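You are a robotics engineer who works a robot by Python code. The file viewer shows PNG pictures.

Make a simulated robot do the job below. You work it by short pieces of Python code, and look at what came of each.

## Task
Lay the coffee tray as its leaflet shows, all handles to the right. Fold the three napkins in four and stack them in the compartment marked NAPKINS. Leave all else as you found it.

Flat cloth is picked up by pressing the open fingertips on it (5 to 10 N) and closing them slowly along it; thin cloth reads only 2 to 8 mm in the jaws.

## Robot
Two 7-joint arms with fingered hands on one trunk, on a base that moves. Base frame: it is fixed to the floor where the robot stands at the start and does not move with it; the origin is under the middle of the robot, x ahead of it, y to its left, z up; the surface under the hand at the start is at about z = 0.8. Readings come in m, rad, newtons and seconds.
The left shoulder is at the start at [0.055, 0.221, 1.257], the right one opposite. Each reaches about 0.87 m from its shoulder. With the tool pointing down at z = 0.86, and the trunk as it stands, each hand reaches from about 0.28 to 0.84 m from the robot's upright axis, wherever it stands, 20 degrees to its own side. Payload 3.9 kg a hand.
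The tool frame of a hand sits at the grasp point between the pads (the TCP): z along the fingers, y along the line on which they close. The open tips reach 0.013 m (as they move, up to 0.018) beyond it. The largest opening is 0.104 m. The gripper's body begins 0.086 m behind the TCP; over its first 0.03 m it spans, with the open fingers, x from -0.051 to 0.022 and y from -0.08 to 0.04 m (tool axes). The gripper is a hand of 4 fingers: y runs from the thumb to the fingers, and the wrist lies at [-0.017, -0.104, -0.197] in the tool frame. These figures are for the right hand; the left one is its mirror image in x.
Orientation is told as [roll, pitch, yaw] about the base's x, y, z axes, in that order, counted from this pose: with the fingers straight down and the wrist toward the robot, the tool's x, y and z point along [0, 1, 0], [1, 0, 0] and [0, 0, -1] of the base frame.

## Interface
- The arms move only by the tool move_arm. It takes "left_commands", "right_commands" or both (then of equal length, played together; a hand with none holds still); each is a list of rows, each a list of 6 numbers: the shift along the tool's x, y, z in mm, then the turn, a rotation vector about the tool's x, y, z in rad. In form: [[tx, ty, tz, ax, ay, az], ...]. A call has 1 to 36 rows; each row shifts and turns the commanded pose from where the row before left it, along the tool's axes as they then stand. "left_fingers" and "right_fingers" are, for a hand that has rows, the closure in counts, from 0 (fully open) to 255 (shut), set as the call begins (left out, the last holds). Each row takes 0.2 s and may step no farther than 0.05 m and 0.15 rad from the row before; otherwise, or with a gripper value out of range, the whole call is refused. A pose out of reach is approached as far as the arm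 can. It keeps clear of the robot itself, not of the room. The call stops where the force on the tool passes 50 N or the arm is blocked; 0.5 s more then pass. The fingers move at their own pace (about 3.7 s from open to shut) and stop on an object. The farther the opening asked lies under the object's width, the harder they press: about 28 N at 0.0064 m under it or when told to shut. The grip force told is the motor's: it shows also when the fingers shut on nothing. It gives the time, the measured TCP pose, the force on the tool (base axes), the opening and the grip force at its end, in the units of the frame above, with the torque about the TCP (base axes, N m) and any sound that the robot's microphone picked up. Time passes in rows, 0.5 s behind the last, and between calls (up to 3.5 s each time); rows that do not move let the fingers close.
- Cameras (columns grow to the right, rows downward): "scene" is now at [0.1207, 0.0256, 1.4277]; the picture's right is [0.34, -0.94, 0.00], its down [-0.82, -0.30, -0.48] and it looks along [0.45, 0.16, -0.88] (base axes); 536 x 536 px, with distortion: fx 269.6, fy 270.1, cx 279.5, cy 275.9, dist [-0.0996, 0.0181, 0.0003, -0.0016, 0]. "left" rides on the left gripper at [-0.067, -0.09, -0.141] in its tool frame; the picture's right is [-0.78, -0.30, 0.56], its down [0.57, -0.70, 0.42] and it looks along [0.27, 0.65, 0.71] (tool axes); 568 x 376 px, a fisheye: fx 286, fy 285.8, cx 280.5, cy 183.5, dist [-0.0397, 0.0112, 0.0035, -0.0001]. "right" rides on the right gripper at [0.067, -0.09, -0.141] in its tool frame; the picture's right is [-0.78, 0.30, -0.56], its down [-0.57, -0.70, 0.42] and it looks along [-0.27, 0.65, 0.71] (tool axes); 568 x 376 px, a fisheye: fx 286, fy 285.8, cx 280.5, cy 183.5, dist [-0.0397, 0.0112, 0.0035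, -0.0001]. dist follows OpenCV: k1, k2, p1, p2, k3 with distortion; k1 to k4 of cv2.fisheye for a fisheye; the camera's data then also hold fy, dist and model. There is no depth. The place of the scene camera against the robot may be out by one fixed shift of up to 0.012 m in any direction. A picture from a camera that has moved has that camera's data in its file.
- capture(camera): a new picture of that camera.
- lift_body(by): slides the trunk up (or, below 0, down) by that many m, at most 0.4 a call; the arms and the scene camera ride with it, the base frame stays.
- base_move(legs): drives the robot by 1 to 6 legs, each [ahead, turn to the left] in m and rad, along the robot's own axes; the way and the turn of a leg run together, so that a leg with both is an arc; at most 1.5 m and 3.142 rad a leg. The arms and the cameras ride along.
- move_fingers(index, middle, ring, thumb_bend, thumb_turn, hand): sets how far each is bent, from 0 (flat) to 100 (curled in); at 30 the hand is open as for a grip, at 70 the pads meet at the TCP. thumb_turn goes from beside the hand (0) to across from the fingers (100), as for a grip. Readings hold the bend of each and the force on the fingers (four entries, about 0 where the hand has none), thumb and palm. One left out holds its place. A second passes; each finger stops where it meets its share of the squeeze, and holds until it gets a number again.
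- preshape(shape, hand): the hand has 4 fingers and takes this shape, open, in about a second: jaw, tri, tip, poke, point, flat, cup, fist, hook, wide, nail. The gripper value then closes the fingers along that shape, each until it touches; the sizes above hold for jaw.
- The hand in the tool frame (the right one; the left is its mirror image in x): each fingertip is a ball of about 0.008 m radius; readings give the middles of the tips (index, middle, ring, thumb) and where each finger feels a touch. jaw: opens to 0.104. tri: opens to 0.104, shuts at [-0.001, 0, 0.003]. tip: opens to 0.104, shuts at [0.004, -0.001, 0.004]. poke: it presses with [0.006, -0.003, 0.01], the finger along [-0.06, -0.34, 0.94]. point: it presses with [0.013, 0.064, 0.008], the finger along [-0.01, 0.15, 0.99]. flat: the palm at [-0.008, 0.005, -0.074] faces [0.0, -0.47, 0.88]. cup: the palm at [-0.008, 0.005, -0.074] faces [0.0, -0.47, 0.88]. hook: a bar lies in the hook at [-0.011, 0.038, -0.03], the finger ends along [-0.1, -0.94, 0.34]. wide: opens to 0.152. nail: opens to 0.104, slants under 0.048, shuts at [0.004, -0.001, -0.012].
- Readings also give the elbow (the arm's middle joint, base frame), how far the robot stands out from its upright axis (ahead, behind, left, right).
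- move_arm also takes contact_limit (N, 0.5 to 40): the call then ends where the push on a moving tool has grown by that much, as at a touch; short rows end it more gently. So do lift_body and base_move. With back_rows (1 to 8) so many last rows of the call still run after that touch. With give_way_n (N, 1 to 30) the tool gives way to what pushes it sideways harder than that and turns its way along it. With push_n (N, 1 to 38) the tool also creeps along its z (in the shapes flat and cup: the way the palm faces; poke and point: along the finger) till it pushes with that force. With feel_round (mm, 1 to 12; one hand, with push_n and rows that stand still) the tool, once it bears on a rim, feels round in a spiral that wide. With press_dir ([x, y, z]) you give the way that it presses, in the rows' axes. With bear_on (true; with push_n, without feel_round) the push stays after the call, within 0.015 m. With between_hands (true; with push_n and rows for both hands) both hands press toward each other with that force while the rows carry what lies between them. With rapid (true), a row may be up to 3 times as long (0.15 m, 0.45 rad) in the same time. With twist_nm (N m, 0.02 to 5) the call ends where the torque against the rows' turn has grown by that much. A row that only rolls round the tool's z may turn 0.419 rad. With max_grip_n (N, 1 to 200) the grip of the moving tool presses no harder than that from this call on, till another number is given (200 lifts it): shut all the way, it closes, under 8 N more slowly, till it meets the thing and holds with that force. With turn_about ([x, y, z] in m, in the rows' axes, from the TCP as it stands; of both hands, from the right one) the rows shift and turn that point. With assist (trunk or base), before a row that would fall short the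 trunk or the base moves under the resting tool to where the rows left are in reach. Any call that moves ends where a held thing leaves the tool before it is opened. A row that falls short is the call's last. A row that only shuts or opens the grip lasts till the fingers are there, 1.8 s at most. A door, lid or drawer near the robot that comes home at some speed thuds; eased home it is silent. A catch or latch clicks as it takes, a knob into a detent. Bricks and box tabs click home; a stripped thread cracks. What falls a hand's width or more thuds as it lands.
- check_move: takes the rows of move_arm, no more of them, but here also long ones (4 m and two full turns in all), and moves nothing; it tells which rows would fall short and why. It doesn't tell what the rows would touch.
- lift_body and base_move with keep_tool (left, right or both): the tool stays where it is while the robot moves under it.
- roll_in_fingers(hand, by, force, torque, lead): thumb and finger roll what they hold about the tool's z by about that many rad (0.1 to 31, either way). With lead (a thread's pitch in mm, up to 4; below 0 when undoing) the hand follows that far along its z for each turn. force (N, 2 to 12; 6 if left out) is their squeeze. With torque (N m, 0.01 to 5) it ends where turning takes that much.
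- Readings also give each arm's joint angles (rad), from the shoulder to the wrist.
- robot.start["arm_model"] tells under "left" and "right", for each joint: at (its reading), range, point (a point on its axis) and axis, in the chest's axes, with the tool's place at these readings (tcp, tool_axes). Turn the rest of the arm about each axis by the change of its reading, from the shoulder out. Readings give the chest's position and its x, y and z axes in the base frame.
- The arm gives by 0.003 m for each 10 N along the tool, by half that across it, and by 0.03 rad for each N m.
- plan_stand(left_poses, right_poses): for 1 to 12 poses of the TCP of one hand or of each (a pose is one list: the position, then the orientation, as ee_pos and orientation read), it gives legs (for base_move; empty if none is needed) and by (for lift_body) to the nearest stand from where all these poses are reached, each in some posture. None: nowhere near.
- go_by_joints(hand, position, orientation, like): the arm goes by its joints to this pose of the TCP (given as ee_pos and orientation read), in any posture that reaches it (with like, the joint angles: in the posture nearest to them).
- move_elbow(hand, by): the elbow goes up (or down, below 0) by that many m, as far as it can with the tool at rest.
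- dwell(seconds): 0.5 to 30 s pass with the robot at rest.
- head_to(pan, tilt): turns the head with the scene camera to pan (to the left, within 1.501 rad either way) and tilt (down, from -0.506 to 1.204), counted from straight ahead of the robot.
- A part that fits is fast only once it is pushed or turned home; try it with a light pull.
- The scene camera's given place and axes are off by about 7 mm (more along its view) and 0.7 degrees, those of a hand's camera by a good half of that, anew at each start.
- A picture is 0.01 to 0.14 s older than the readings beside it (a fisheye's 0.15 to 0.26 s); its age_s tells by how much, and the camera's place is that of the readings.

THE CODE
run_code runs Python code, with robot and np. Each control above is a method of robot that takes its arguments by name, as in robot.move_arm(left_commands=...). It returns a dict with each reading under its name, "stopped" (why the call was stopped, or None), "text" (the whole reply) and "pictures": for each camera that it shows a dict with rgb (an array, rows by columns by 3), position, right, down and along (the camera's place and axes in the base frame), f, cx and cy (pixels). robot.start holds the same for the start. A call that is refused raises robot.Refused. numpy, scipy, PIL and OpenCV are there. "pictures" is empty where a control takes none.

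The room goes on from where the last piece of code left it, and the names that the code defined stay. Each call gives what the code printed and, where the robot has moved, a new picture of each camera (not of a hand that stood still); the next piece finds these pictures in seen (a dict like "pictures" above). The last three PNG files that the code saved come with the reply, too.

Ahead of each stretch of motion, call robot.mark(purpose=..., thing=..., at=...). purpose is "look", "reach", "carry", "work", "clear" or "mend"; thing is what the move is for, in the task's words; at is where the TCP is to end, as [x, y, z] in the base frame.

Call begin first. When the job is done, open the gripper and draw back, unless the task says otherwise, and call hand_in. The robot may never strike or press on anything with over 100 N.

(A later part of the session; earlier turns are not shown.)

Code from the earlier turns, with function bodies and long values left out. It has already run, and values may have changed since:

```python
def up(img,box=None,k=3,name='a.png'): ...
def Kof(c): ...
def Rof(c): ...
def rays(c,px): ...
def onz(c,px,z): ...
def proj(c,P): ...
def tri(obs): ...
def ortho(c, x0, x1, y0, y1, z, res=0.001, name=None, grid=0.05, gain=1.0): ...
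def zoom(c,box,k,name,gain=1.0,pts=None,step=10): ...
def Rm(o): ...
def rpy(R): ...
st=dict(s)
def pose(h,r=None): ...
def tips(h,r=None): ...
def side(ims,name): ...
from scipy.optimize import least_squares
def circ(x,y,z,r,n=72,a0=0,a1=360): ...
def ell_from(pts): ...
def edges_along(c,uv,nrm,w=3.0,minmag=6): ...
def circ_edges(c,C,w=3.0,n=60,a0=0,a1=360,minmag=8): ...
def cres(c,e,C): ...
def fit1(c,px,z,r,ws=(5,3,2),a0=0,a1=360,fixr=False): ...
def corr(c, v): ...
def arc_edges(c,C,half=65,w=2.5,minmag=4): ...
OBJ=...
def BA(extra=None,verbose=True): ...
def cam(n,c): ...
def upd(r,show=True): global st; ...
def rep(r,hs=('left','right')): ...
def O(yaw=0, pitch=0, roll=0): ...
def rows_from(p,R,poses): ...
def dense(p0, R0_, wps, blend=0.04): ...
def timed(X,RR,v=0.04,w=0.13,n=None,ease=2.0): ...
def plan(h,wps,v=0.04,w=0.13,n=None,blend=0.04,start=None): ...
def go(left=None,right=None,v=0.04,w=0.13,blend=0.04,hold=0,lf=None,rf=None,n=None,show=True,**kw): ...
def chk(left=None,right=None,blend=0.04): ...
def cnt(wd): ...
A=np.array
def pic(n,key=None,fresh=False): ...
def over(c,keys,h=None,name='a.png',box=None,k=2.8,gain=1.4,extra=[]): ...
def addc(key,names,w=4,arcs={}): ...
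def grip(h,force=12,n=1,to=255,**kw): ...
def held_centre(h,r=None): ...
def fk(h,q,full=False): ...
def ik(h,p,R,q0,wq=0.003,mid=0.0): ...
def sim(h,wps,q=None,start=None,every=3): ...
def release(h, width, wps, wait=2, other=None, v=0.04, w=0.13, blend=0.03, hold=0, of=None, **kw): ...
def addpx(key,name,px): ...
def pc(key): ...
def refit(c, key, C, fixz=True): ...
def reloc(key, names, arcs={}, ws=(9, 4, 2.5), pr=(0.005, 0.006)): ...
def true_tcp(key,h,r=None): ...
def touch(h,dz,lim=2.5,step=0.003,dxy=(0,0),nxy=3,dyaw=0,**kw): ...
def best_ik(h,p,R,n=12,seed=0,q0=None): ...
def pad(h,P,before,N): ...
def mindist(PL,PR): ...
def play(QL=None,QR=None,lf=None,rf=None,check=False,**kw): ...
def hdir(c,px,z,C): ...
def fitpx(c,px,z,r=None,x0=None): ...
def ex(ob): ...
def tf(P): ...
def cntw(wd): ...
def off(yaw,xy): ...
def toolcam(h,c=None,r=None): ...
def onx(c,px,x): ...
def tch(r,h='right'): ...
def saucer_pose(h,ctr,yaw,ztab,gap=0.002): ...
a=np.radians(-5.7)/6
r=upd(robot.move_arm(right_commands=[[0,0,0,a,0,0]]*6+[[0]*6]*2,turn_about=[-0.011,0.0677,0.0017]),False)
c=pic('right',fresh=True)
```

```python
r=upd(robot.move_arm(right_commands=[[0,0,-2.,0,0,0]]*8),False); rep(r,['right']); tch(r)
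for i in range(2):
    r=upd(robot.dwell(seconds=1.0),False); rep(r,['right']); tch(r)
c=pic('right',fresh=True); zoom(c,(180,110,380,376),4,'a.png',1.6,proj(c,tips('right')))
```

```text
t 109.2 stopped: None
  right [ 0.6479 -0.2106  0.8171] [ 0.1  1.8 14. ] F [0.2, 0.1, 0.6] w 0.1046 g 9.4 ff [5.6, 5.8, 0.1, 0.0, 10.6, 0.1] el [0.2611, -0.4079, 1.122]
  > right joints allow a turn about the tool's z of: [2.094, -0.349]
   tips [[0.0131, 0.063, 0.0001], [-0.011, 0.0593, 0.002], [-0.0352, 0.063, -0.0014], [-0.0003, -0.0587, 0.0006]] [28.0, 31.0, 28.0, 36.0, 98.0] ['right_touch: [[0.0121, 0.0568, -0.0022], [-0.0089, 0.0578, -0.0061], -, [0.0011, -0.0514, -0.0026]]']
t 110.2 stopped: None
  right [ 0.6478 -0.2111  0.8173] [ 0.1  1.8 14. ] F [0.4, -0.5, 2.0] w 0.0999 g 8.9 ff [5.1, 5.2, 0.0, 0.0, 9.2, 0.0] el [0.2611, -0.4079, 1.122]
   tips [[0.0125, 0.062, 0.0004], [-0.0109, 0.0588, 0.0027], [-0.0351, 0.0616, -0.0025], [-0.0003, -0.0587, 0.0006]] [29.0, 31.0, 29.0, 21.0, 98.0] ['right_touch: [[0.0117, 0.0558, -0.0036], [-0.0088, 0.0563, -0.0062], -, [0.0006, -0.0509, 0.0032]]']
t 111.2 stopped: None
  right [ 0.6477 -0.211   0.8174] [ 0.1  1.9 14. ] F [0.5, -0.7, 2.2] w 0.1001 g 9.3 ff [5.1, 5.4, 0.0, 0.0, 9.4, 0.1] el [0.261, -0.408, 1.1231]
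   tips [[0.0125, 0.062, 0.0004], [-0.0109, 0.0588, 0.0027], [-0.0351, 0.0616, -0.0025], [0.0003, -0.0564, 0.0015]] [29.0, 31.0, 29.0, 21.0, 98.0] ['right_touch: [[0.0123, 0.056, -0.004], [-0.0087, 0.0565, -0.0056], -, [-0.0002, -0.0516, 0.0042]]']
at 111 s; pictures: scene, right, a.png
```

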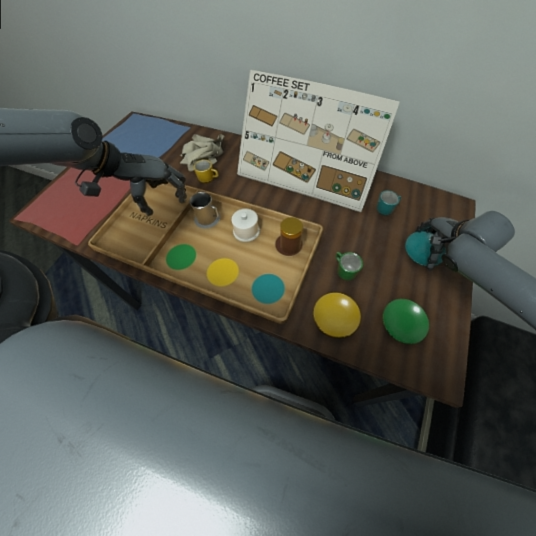

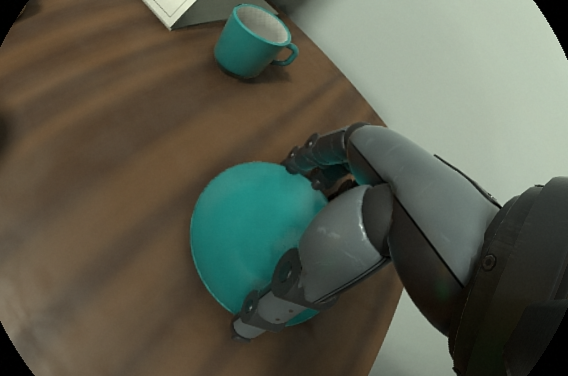

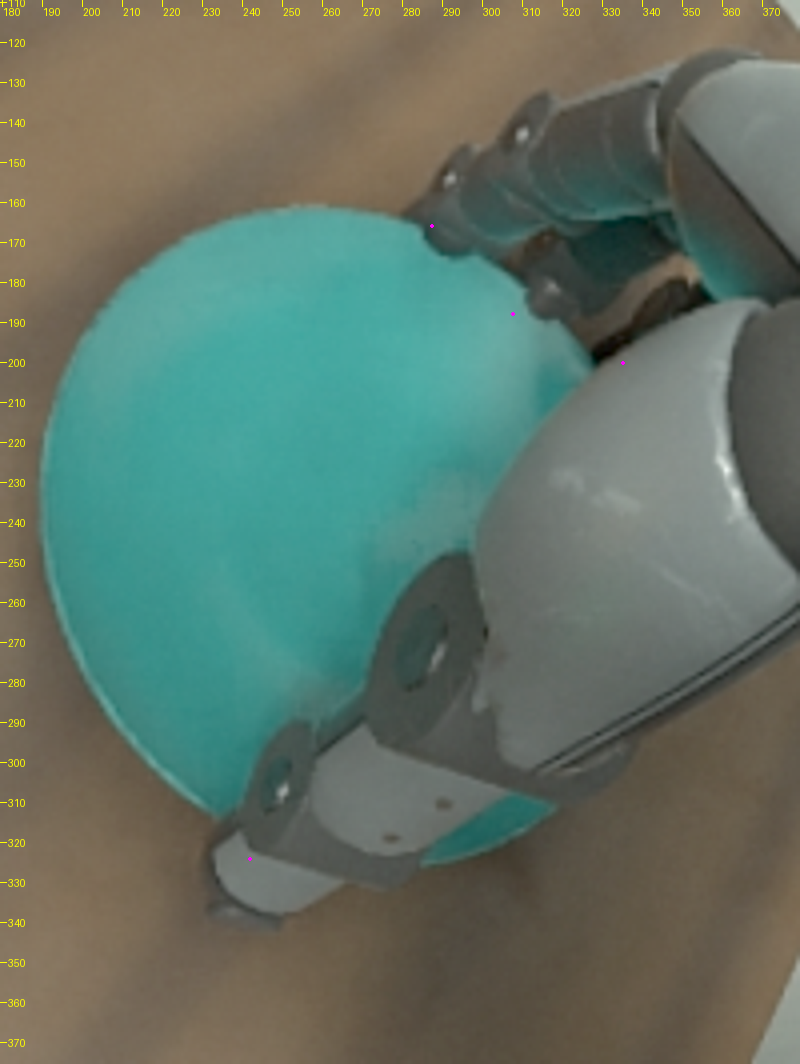

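```python
p,R=pose('right')
r=upd(robot.move_arm(right_commands=[[0]*6]*2+rows_from(p,R,plan('right',[(A([p[0]+.001,p[1],.8095]),O(14,-0.7))],v=.003,w=.02)),right_fingers=cntw(.118),max_grip_n=3.5),False); rep(r,['right']); tch(r); print(tips('right'))
r=upd(robot.move_arm(right_commands=[[0]*6]*8,right_fingers=255,max_grip_n=3.5),False); rep(r,['right']); tch(r); print(tips('right'))
c=pic('right',fresh=True); zoom(c,(180,110,380,376),4,'a.png',1.6,proj(c,tips('right')))
```

```text
t 113.6 stopped: None
  right [ 0.6485 -0.2115  0.8083] [ 0.2 -0.6 14.1] F [0.4, 0.1, 0.6] w 0.1198 g 0.0 ff [0.0, 0.1, 0.0, 0.0, 0.1, 0.1] el [0.254, -0.4081, 1.114]
  > right joints allow a turn about the tool's z of: [2.094, -0.349]
   tips [[0.0132, 0.065, -0.0023], [-0.0111, 0.0669, 0.0004], [-0.0353, 0.0667, -0.0034], [0.0004, -0.0681, -0.004]] [28.0, 26.0, 25.0, 2.0, 97.0] []
[[ 0.7083 -0.1829  0.8113]
 [ 0.7161 -0.206   0.8085]
 [ 0.7218 -0.2295  0.8123]
 [ 0.5823 -0.2277  0.8116]]
t 116.8 stopped: None
  right [ 0.6486 -0.211   0.8108] [ 0.2 -1.  14.1] F [-0.7, -0.4, 4.4] w 0.0958 g 4.1 ff [2.0, 5.7, 0.0, 0.0, 4.3, 0.1] el [0.253, -0.409, 1.114]
  > right joints allow a turn about the tool's z of: [2.094, -0.349]
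   tips [[0.0131, 0.0618, 0.0004], [-0.0108, 0.0582, 0.0036], [-0.0333, 0.0523, 0.0003], [-0.0006, -0.0623, -0.0001]] [29.0, 32.0, 36.0, 36.0, 97.0] ['right_touch: [[0.0118, 0.0544, -0.0032], [-0.01, 0.0584, 0.0057], -, [0.0016, -0.0542, -0.0049]]']
[[ 0.7053 -0.1832  0.8115]
 [ 0.7077 -0.2073  0.8082]
 [ 0.7074 -0.2306  0.8113]
 [ 0.5883 -0.2268  0.8098]]
at 117 s; pictures: scene, right, a.png
```

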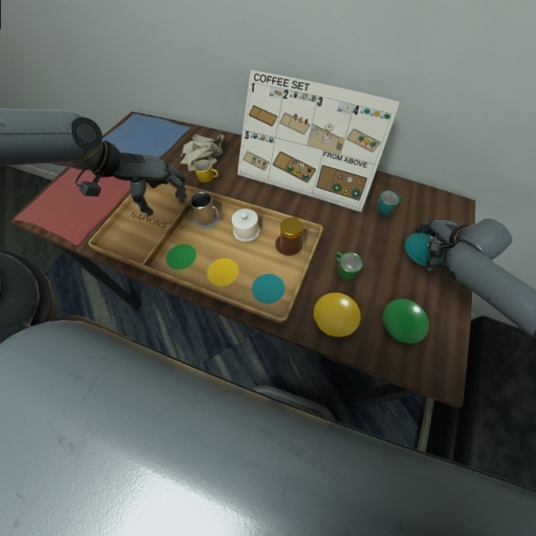

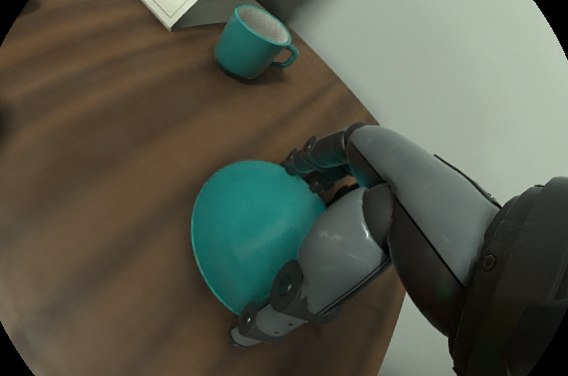

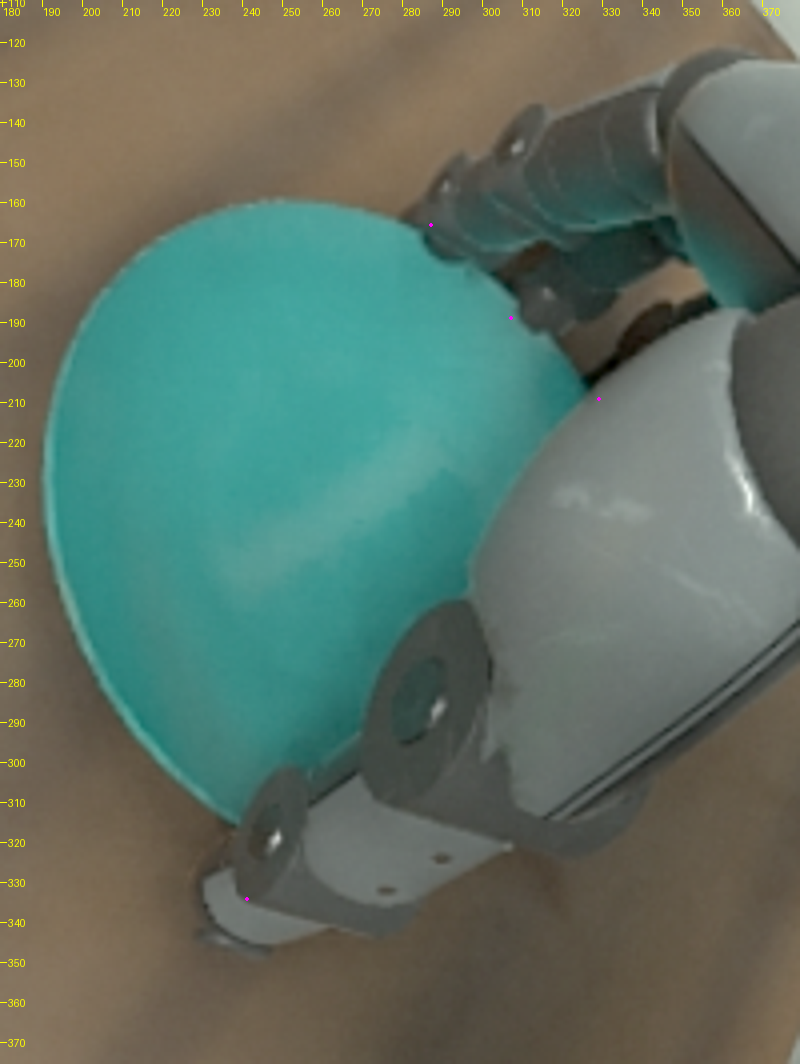

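```python
r=upd(robot.move_arm(right_commands=[[0,0,-3.,0,0,0]]*4),False); rep(r,['right']); tch(r)
for i in range(2):
    r=upd(robot.dwell(seconds=1.5),False); rep(r,['right']); tch(r)
c=pic('right',fresh=True); zoom(c,(180,110,380,376),4,'a.png',1.6,proj(c,tips('right')))
```

```text
t 118.0 stopped: None
  right [ 0.6484 -0.2118  0.8205] [ 0.2 -0.7 14.1] F [0.4, -0.6, -0.7] w 0.0955 g 3.9 ff [2.2, 2.8, 0.0, 0.0, 5.0, 0.0] el [0.2529, -0.413, 1.119]
  > right joints allow a turn about the tool's z of: [2.094, -0.349]
   tips [[0.0131, 0.0606, 0.0006], [-0.0103, 0.0575, 0.0041], [-0.0333, 0.0523, 0.0003], [-0.0008, -0.0607, 0.0002]] [29.0, 32.0, 36.0, 36.0, 98.0] ['right_touch: [[0.0117, 0.0542, -0.0033], [-0.0092, 0.0544, -0.0029], -, [0.001, -0.0538, -0.0047]]']
t 119.5 stopped: None
  right [ 0.6482 -0.2116  0.8203] [ 0.2 -0.6 14.1] F [0.3, -0.5, -0.8] w 0.0955 g 3.7 ff [2.1, 2.7, 0.0, 0.1, 5.0, 0.0] el [0.2529, -0.413, 1.119]
   tips [[0.0131, 0.0606, 0.0006], [-0.0103, 0.0575, 0.0041], [-0.0333, 0.0523, 0.0003], [-0.0008, -0.0607, 0.0002]] [29.0, 32.0, 36.0, 36.0, 98.0] ['right_touch: [[0.0116, 0.0533, -0.0032], [-0.0097, 0.054, -0.0032], -, [0.001, -0.0536, -0.004]]']
t 121.0 stopped: None
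  right [ 0.6482 -0.2117  0.8203] [ 0.2 -0.6 14.1] F [0.4, -0.5, -0.8] w 0.0961 g 3.9 ff [2.1, 2.7, 0.0, 0.1, 4.9, 0.0] el [0.2529, -0.413, 1.119]
   tips [[0.0126, 0.0613, 0.0018], [-0.0113, 0.0572, 0.0037], [-0.0333, 0.0523, 0.0003], [0.0, -0.0629, -0.0004]] [30.0, 32.0, 36.0, 36.0, 97.0] ['right_touch: [[0.0127, 0.0532, -0.0031], [-0.0085, 0.0546, -0.0034], -, [0.001, -0.0536, -0.004]]']
at 121 s; pictures: scene, right, a.png
```

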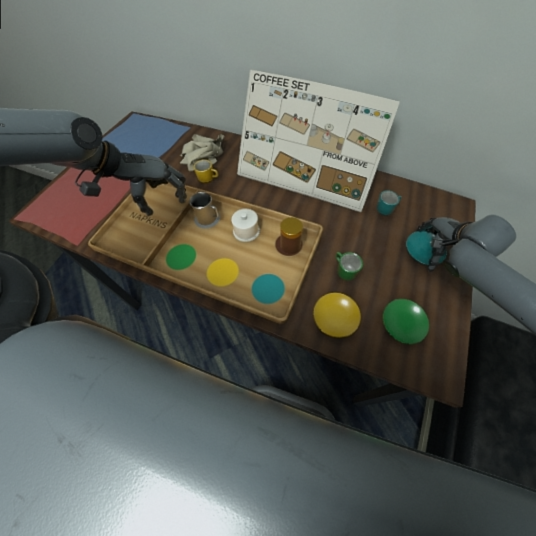

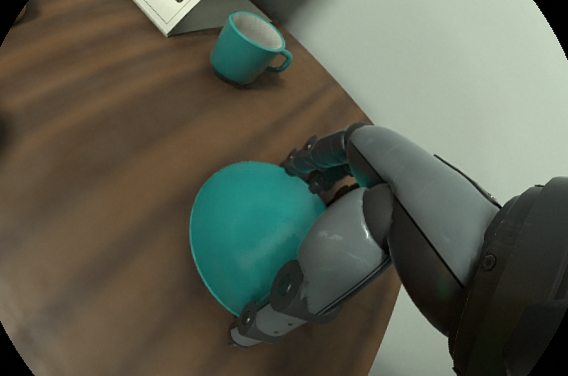

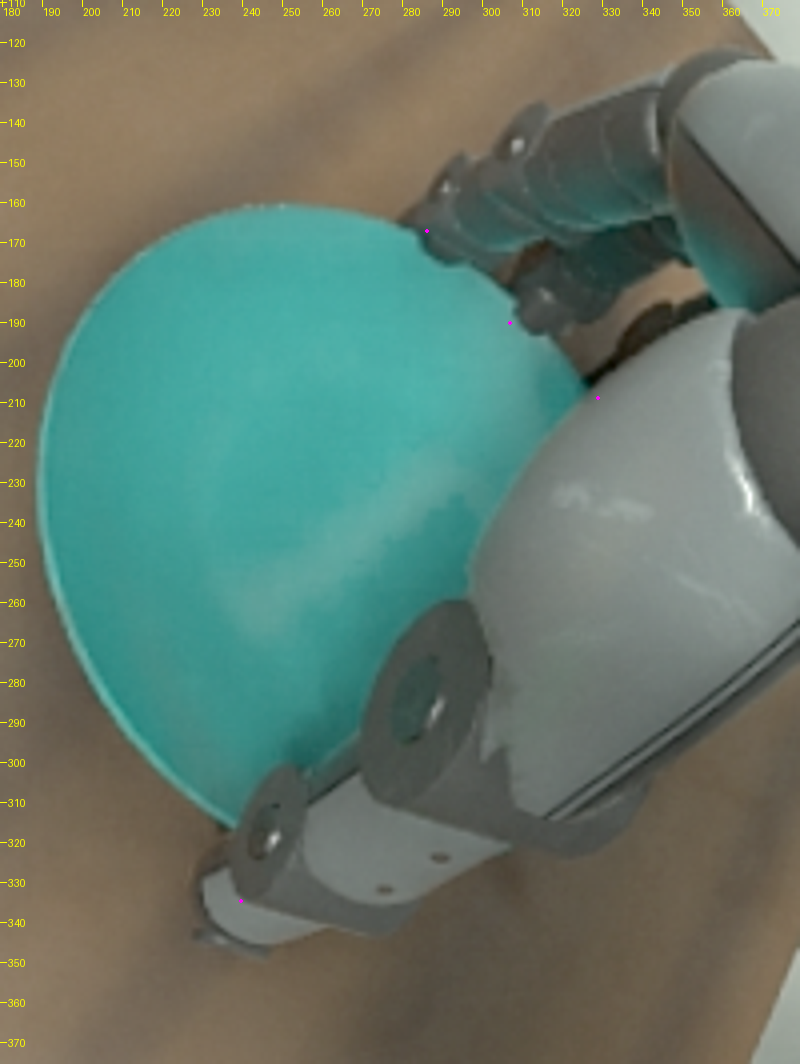

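```python
mt=OBJ['m_teal']; t=mt[:2]-off(43,(0,0.0))
robot.mark(purpose='carry',thing='teal saucer',at=[t[0],t[1],.816])
wr=[(A([.60,-.195,.846]),O(15,-.7)),(A([.385,-.11,.850]),O(28,-.7)),(A([.378,.06,.851]),O(40,-.7)),(A([t[0],t[1],.850]),O(43,-.7))]
chk(right=wr,blend=.07)
r=go(right=wr,v=0.03,w=0.08,blend=0.07,hold=1); tch(r)
c=pic('right','R9',fresh=True); over(c,['m_yellow','m_green'],'right','a.png',(0,60,400,376),4,1.2)
```

```text
16 every row is in reach
right fingertips at the last pose, as now bent (base frame): [[0.429, 0.208, 0.847], [0.443, 0.188, 0.845], [0.455, 0.168, 0.85], [0.348, 0.115, 0.848]]
t 125.6 stopped: None
  left [0.439  0.4201 0.9702] [  0.    0.2 -34.7] F [-0.2, 0.2, 0.0] w 0.0619 g 0.0 ff [0.0, 0.0, 0.1, 0.1, 0.1, 0.0] el [0.066, 0.4938, 1.3569]
  right [0.3934 0.1577 0.8487] [-0.4 -0.5 42.9] F [0.6, -0.3, -0.7] w 0.0961 g 3.5 ff [2.3, 2.7, 0.0, 0.0, 5.0, 0.0] el [0.257, -0.2671, 1.0278]
  > right joints allow a turn about the tool's z of: [1.047, -2.967]
   tips [[0.013, 0.0616, 0.0009], [-0.0113, 0.0572, 0.0037], [-0.0333, 0.0523, 0.0003], [0.0, -0.0629, -0.0004]] [30.0, 32.0, 36.0, 36.0, 98.0] ['right_touch: [[0.0121, 0.0541, -0.0031], [-0.009, 0.0532, -0.0028], -, [0.0012, -0.0539, -0.0039]]']
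at 126 s; pictures: scene, right, a.png
```

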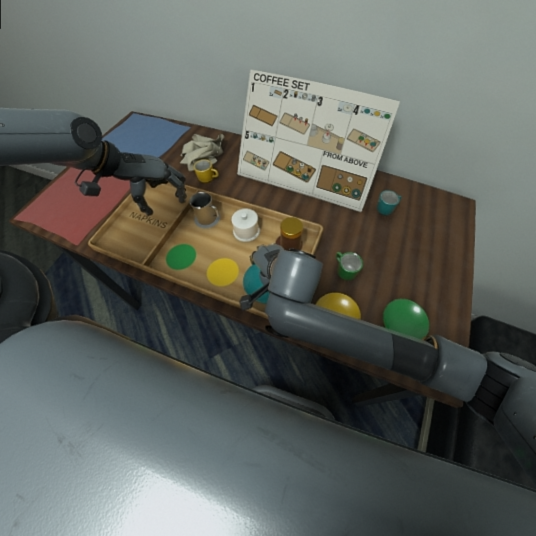

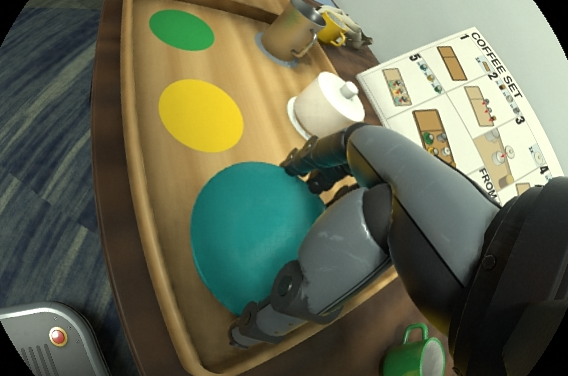

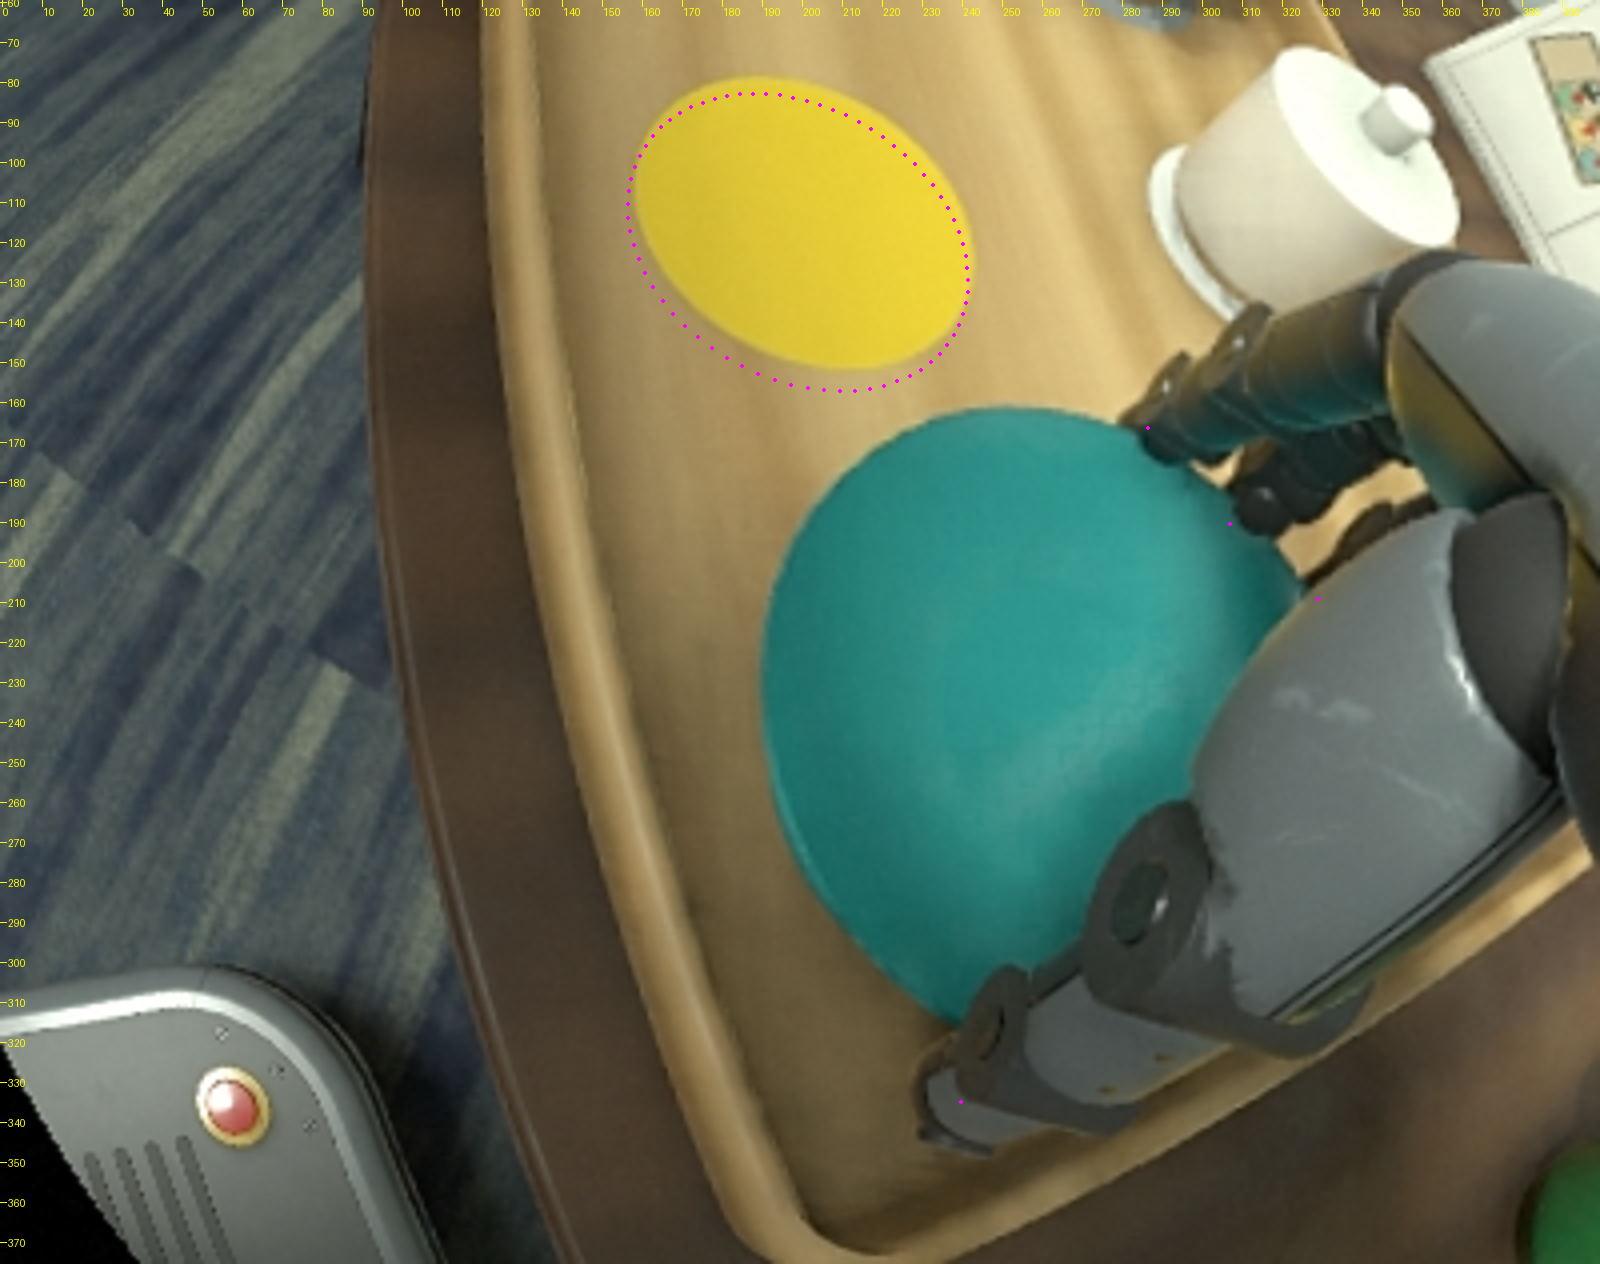

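```python
c9=reloc('R9',['m_yellow','m_green'],ws=(7,3,2.5))
tt_=true_tcp('R9','right'); print(tt_)
rim=[(279,166),(262,161.3),(243,161.3),(223,167.5),(205,183),(193,206),(189.4,232),(192,262),(202,285),(218,302.5),(237,315),(322,205)]
for z in(.850,.853,.856): print(z,fitpx(c9,rim,z))
print(mt,'wall',tf(onz(c9,[(155,216),(178,300),(200,360),(260,353),(320,324)],.826)))
```

```text
R9 [-0.0006  0.0048 -0.0008  0.0006 -0.001  -0.0003] rms 0.06765267105205916
[0.3917 0.1536 0.8468]
0.85 (array([0.3902, 0.1554, 0.0554]), 0.0012)
0.853 (array([0.3878, 0.1551, 0.0542]), 0.0012)
0.856 (array([0.3855, 0.1548, 0.053 ]), 0.0012)
[0.3939 0.1569 0.8053 0.0416] wall [[-0.0669  0.0323]
 [-0.0673 -0.0196]
 [-0.0678 -0.0575]
 [-0.0291 -0.0687]
 [ 0.0264 -0.0712]]
at 126 s; pictures: none, as the robot has not moved
```

```python
r=touch('right',0.04,2.0,0.004,(0.003,0.0015)); tch(r)
ys=OBJ['s_yellow']; gs=OBJ['s_green']; tc=OBJ['tcup_top']; my=OBJ['m_yellow']; mg=OBJ['m_green']
print(st['left_joint angles'],st['right_joint angles'])
```

```text
t 127.9 stopped: stopped in row 9 (right hand): the force on the tool changed by as much as was asked; the commanded pose now lies on the row's line, as far along as the tool got
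  left [0.4391 0.4201 0.9699] [  0.    0.2 -34.7] F [-0.5, -0.1, -0.3] w 0.0619 g 0.0 ff [0.1, 0.0, 0.0, 0.0, 0.1, 0.0] el [0.0669, 0.494, 1.3571]
  right [0.3972 0.1592 0.8192] [-0.3 -0.6 42.9] F [0.1, -0.3, 0.1] w 0.0961 g 3.4 ff [2.2, 3.1, 0.1, 0.1, 4.8, 0.0] el [0.249, -0.2641, 1.0221]
  > right joints allow a turn about the tool's z of: [0.873, -2.618]
  > stopped in row 9 (right hand): the force on the tool changed by as much as was asked; the commanded pose now lies on the row's line, as far along as the tool got
   tips [[0.013, 0.0616, 0.0009], [-0.0113, 0.0572, 0.0037], [-0.0333, 0.0523, 0.0003], [0.0, -0.0629, -0.0004]] [29.0, 32.0, 36.0, 36.0, 98.0] ['right_touch: [[0.0116, 0.0541, -0.0024], [-0.0084, 0.055, -0.0011], -, [0.0012, -0.0538, -0.0033]]']
[1.166, 2.054, -1.627, 2.155, 2.105, -0.461, -0.632] [0.599, 0.302, -1.396, 1.772, 0.106, -1.098, 0.927]
at 128 s; pictures: scene, right
```

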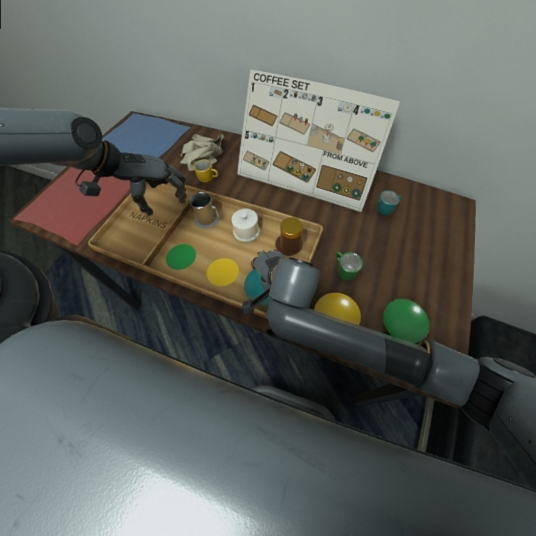

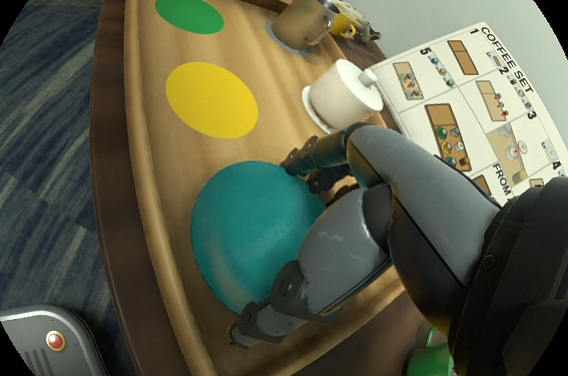

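```python
p,R=pose('right')
robot.mark(purpose='reach',thing='yellow saucer',at=[ys[0],ys[1],.811])
wr=[(p+[0,0,.05],R),(A([ys[0],ys[1],.87]),O(58,-.7)),(A([ys[0],ys[1],.845]),O(58,-.7))]
r=release('right',cntw(.121),wr,wait=3,v=0.03,hold=1); tch(r)
c=pic('right','R10',fresh=True); over(c,['s_yellow','gcup_top'],'right','a.png',(80,0,480,376),4,1.2,extra=[circ(mt[0],mt[1],.8195,.056)])
```

```text
t 132.5 stopped: None
  left [0.4388 0.4198 0.9703] [  0.    0.2 -34.7] F [-0.1, 0.2, 0.0] w 0.0619 g 0.1 ff [0.1, 0.0, 0.0, 0.0, 0.0, 0.0] el [0.0661, 0.494, 1.357]
  right [ 0.382  -0.0238  0.8442] [-0.2 -0.9 58.1] F [0.3, 0.0, 0.4] w 0.1215 g 0.1 ff [0.0, 0.0, 0.0, 0.1, 0.0, 0.0] el [0.2001, -0.4379, 1.1011]
  > right joints allow a turn about the tool's z of: [2.094, -4.189]
   tips [[0.0135, 0.0674, -0.0024], [-0.0111, 0.0686, -0.0003], [-0.0358, 0.0674, -0.0059], [0.0004, -0.0696, -0.0046]] [26.0, 25.0, 24.0, 0.0, 97.0] []
at 132 s; pictures: scene, right, a.png
```

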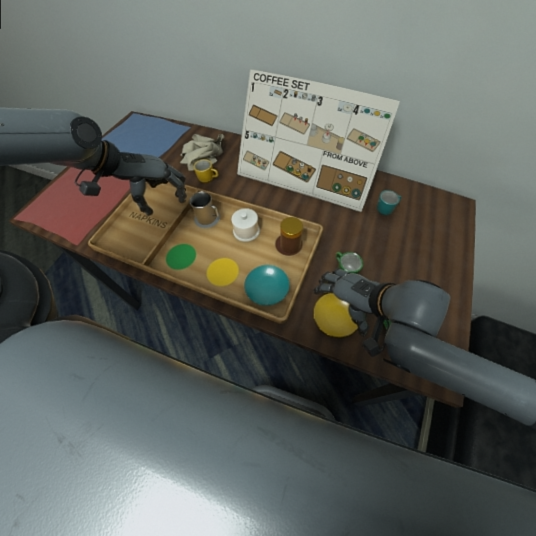

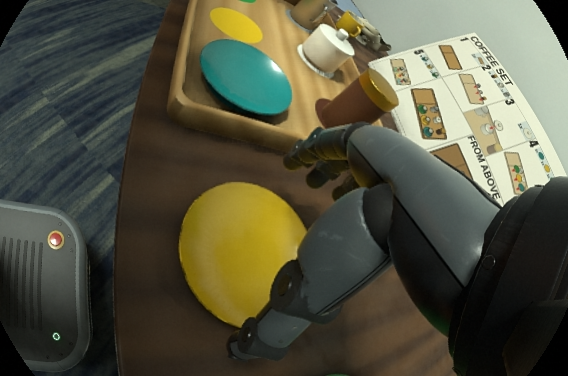

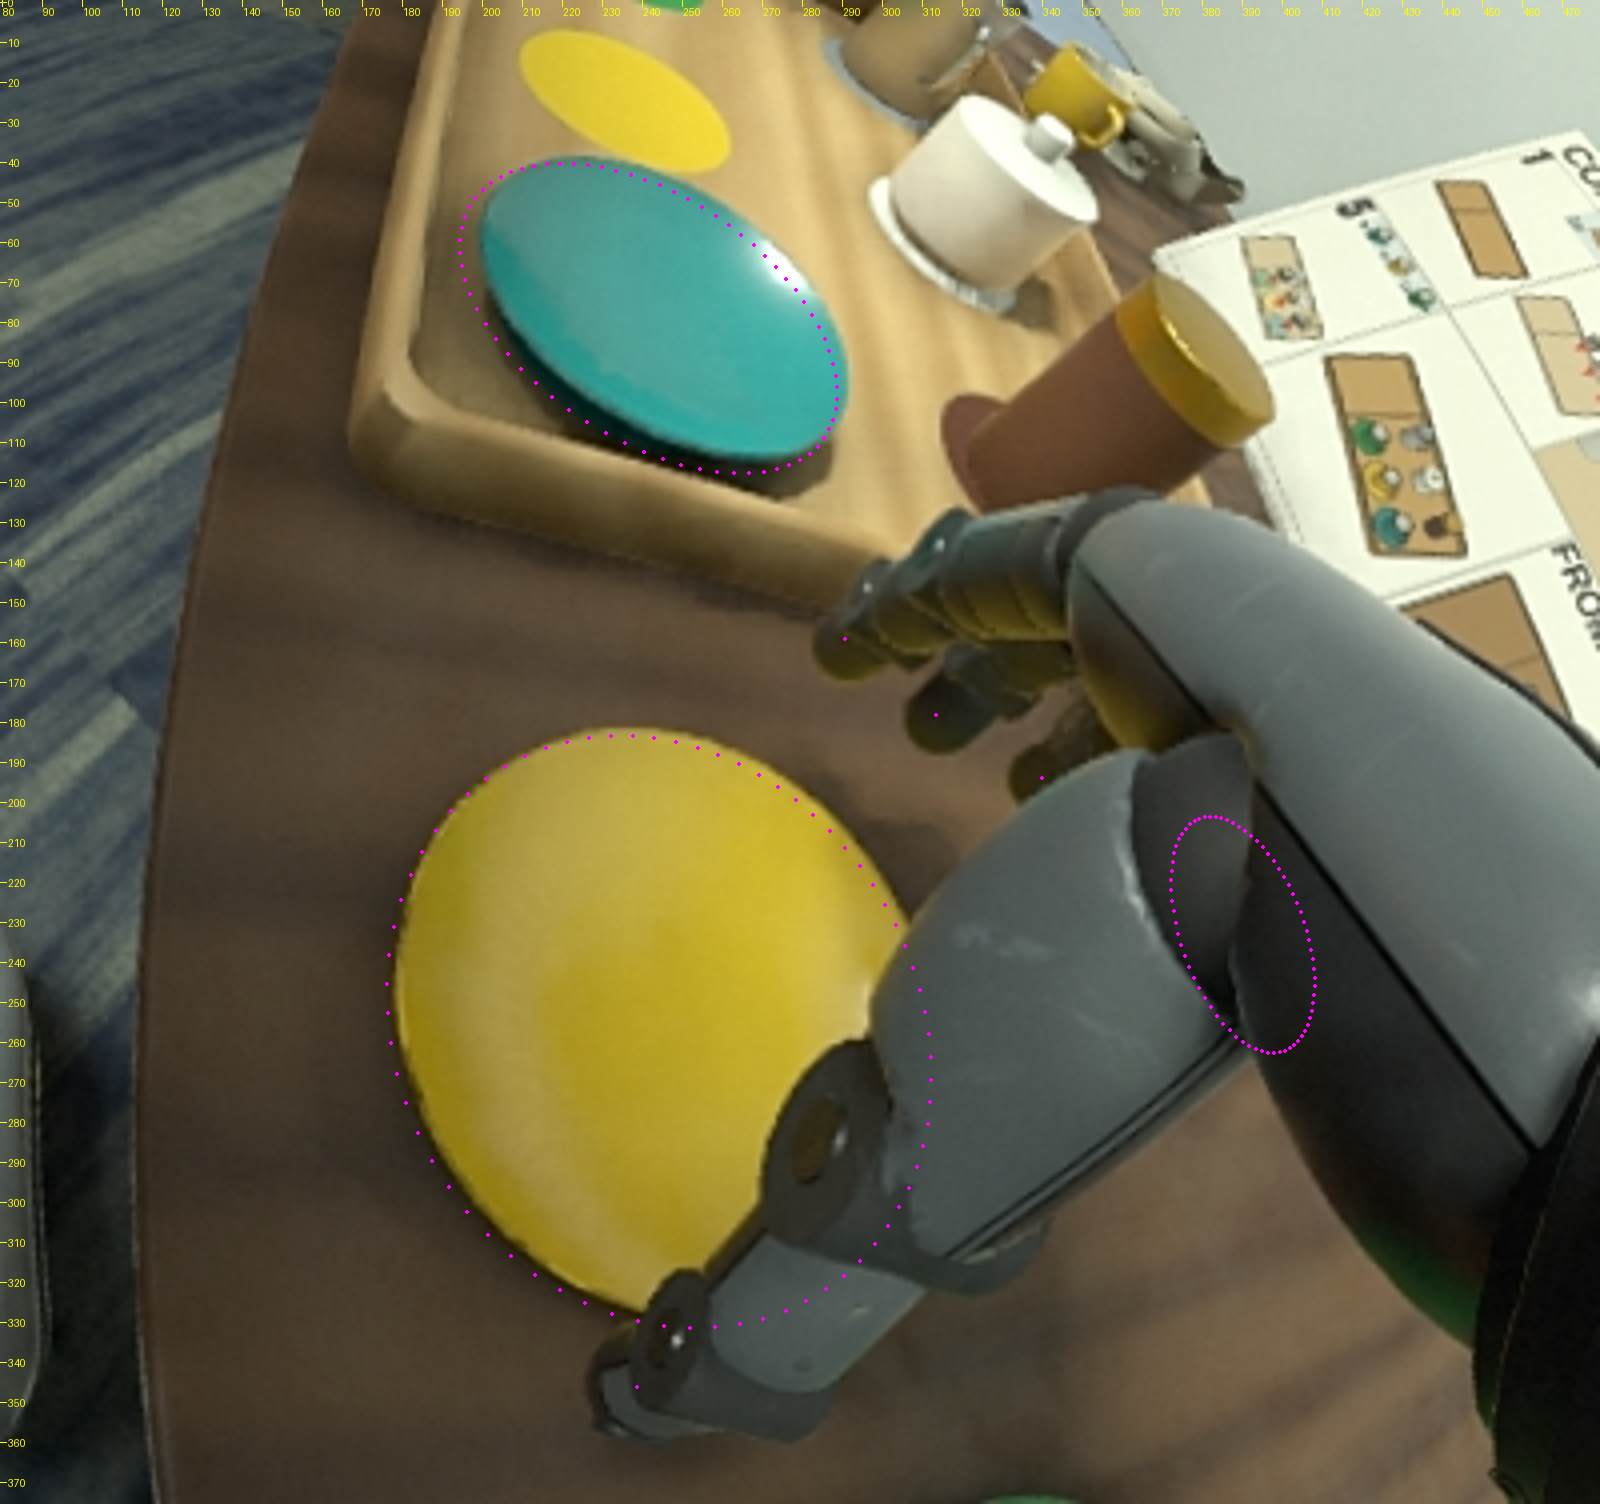

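```python
def ring(c,C,a0,a1,ws=(5,2.5),free=False):
    C=np.array(C,float)
    for w in ws:
        e=circ_edges(c,C,w,n=50,a0=a0,a1=a1)
        f=least_squares(lambda v:cres(c,e,[v[0],v[1],v[2] if free else C[2],C[3]]),C[:3],loss='cauchy',f_scale=.5,x_scale=.001); C[:2]=f.x[:2]
        if free: C[2]=f.x[2]
    return C
C=ring(c,ys,10,220); print(C,ring(c,ys,10,220,free=True))
sc=pic('scene'); print('teal saucer',ring(sc,[mt[0],mt[1],.8195,.056],0,360),mt)
p,R=pose('right'); t=C[:2]-off(58,(-0.001,0))
r=touch('right',0.044,1.5,0.004,t-p[:2]); tch(r); print(tips('right'))
```

```text
[ 0.3843 -0.0215  0.8137  0.056 ] [ 0.3839 -0.0222  0.8151  0.056 ]
teal saucer [0.3967 0.1607 0.8195 0.056 ] [0.3939 0.1569 0.8053 0.0416]
t 135.2 stopped: stopped in row 11 (right hand): the force on the tool changed by as much as was asked; the commanded pose now lies on the row's line, as far along as the tool got
  left [0.439  0.4199 0.9702] [  0.    0.2 -34.7] F [0.0, 0.3, 0.0] w 0.0619 g 0.0 ff [0.0, 0.1, 0.0, 0.0, 0.0, 0.0] el [0.0661, 0.494, 1.357]
  right [ 0.3835 -0.0206  0.8078] [-0.2 -0.9 58. ] F [0.2, 0.3, 0.3] w 0.1216 g 0.1 ff [0.0, 0.4, 0.0, 0.0, 0.1, 0.0] el [0.1979, -0.428, 1.087]
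  > right joints allow a turn about the tool's z of: [2.269, -4.538]
  > stopped in row 11 (right hand): the force on the tool changed by as much as was asked; the commanded pose now lies on the row's line, as far along as the tool got
   tips [[0.0135, 0.0674, -0.0024], [-0.0111, 0.0686, -0.0003], [-0.0358, 0.0674, -0.0059], [0.0004, -0.0696, -0.0046]] [26.0, 25.0, 24.0, 0.0, 97.0] ['right_touch: [-, [-0.0083, 0.0714, 0.0079], -, -]']
[[ 0.4078  0.0437  0.8112]
 [ 0.4293  0.0317  0.8092]
 [ 0.4495  0.0175  0.8149]
 [ 0.3462 -0.0794  0.8113]]
at 135 s; pictures: scene, right
```

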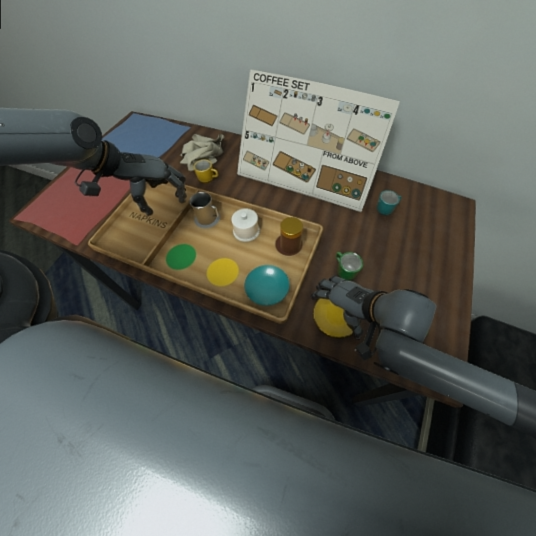

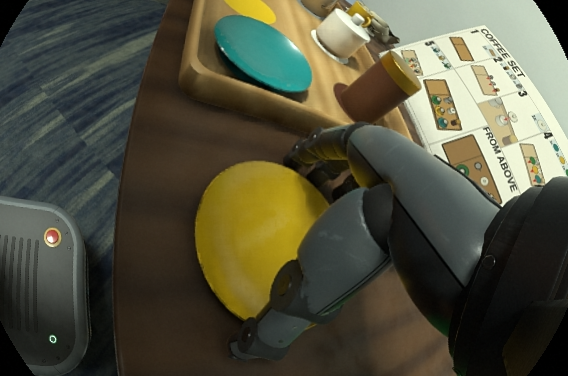

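```python
r=upd(robot.move_arm(right_commands=[[0,0,-0.7,0,0,0]]+[[0]*6]*10,right_fingers=255,max_grip_n=3.5),False); rep(r,['right']); tch(r)
robot.mark(purpose='carry',thing='yellow saucer',at=[my[0],my[1],.817])
r=upd(robot.move_arm(right_commands=[[0,0,-3.,0,0,0]]*4),False); rep(r,['right']); tch(r)
c=pic('right',fresh=True); zoom(c,(180,110,380,376),3,'a.png',1.6,proj(c,tips('right')))
```

```text
t 138.9 stopped: None
  right [ 0.3835 -0.0201  0.811 ] [ 0.  -1.4 58.2] F [0.2, -0.1, 4.8] w 0.1105 g 3.5 ff [4.9, 1.1, 0.2, 0.1, 4.7, 0.0] el [0.198, -0.43, 1.088]
  > right joints allow a turn about the tool's z of: [2.269, -4.538]
   tips [[0.0119, 0.0592, 0.0032], [-0.0108, 0.0608, 0.0037], [-0.0342, 0.0555, -0.0007], [0.0, -0.0652, -0.0016]] [30.0, 30.0, 34.0, 17.0, 97.0] ['right_touch: [[0.0114, 0.0488, -0.0067], [-0.0107, 0.0643, 0.0111], -, [0.0008, -0.0579, -0.0073]]']
t 140.2 stopped: None
  right [ 0.384  -0.0206  0.8203] [ 0.1 -0.9 58.1] F [-0.3, -0.2, 0.0] w 0.107 g 3.7 ff [3.4, 0.0, 0.0, 0.0, 3.9, 0.0] el [0.2009, -0.4321, 1.0928]
  > right joints allow a turn about the tool's z of: [2.094, -4.363]
   tips [[0.0124, 0.0562, 0.0041], [-0.0114, 0.0594, 0.0036], [-0.0339, 0.0541, 0.0002], [-0.0004, -0.0632, -0.0012]] [32.0, 31.0, 35.0, 40.0, 97.0] ['right_touch: [[0.0118, 0.0499, 0.0048], -, -, [0.0011, -0.0562, -0.0062]]']
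at 140 s; pictures: scene, right, a.png
```

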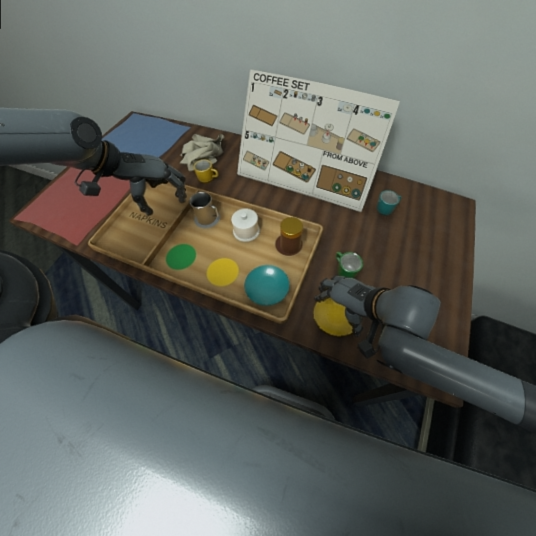

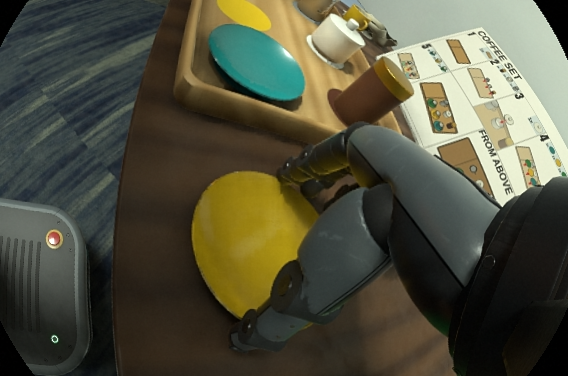

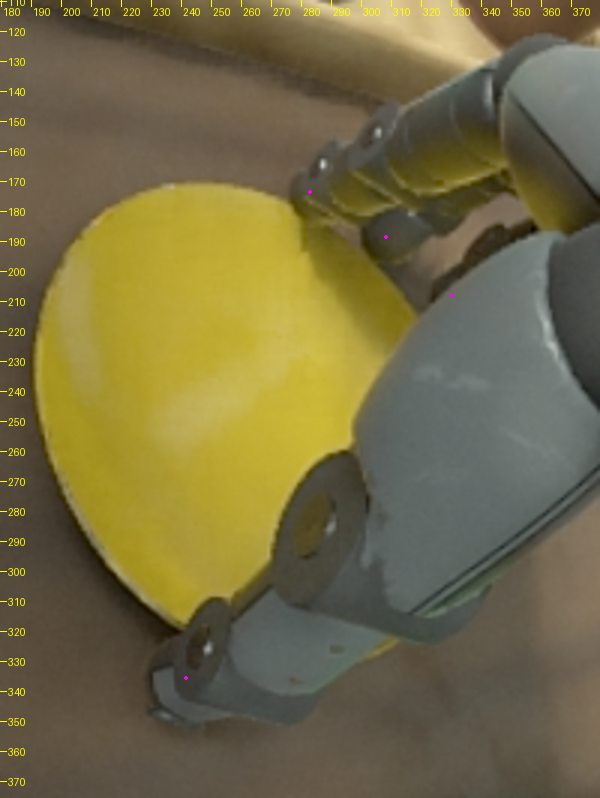

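```python
robot.mark(purpose='mend',thing='yellow saucer',at=[.384,-.021,.812])
p,R=pose('right')
r=upd(robot.move_arm(right_commands=[[0,0,3.,0,0,0],[0,0,3.,0,0,0],[0,0,1.5,0,0,0],[0]*6],right_fingers=cntw(.121)),False); rep(r,['right']); tch(r)
c=pic('right',fresh=True); C=ring(c,ys,10,220,ws=(8,4,2.5)); p,R=pose('right'); print(C,R.T@(C[:3]-p))
over(c,[],'right','a.png',(160,110,380,376),3,1.4,extra=[circ(*C)])
```

```text
t 141.5 stopped: None
  right [ 0.384  -0.0209  0.8132] [ 0.1 -0.9 58.1] F [0.3, 0.0, 0.7] w 0.1183 g 0.1 ff [0.1, 0.0, 0.0, 0.0, 0.0, 0.1] el [0.199, -0.4299, 1.0901]
  > right joints allow a turn about the tool's z of: [2.269, -4.538]
   tips [[0.0126, 0.0643, -0.0002], [-0.0119, 0.0693, -0.0011], [-0.0355, 0.0683, -0.0056], [0.0004, -0.069, -0.004]] [26.0, 25.0, 24.0, 1.0, 97.0] []
[ 0.384  -0.0232  0.8137  0.056 ] [-0.0012 -0.002  -0.0006]
at 141 s; pictures: scene, right, a.png
```

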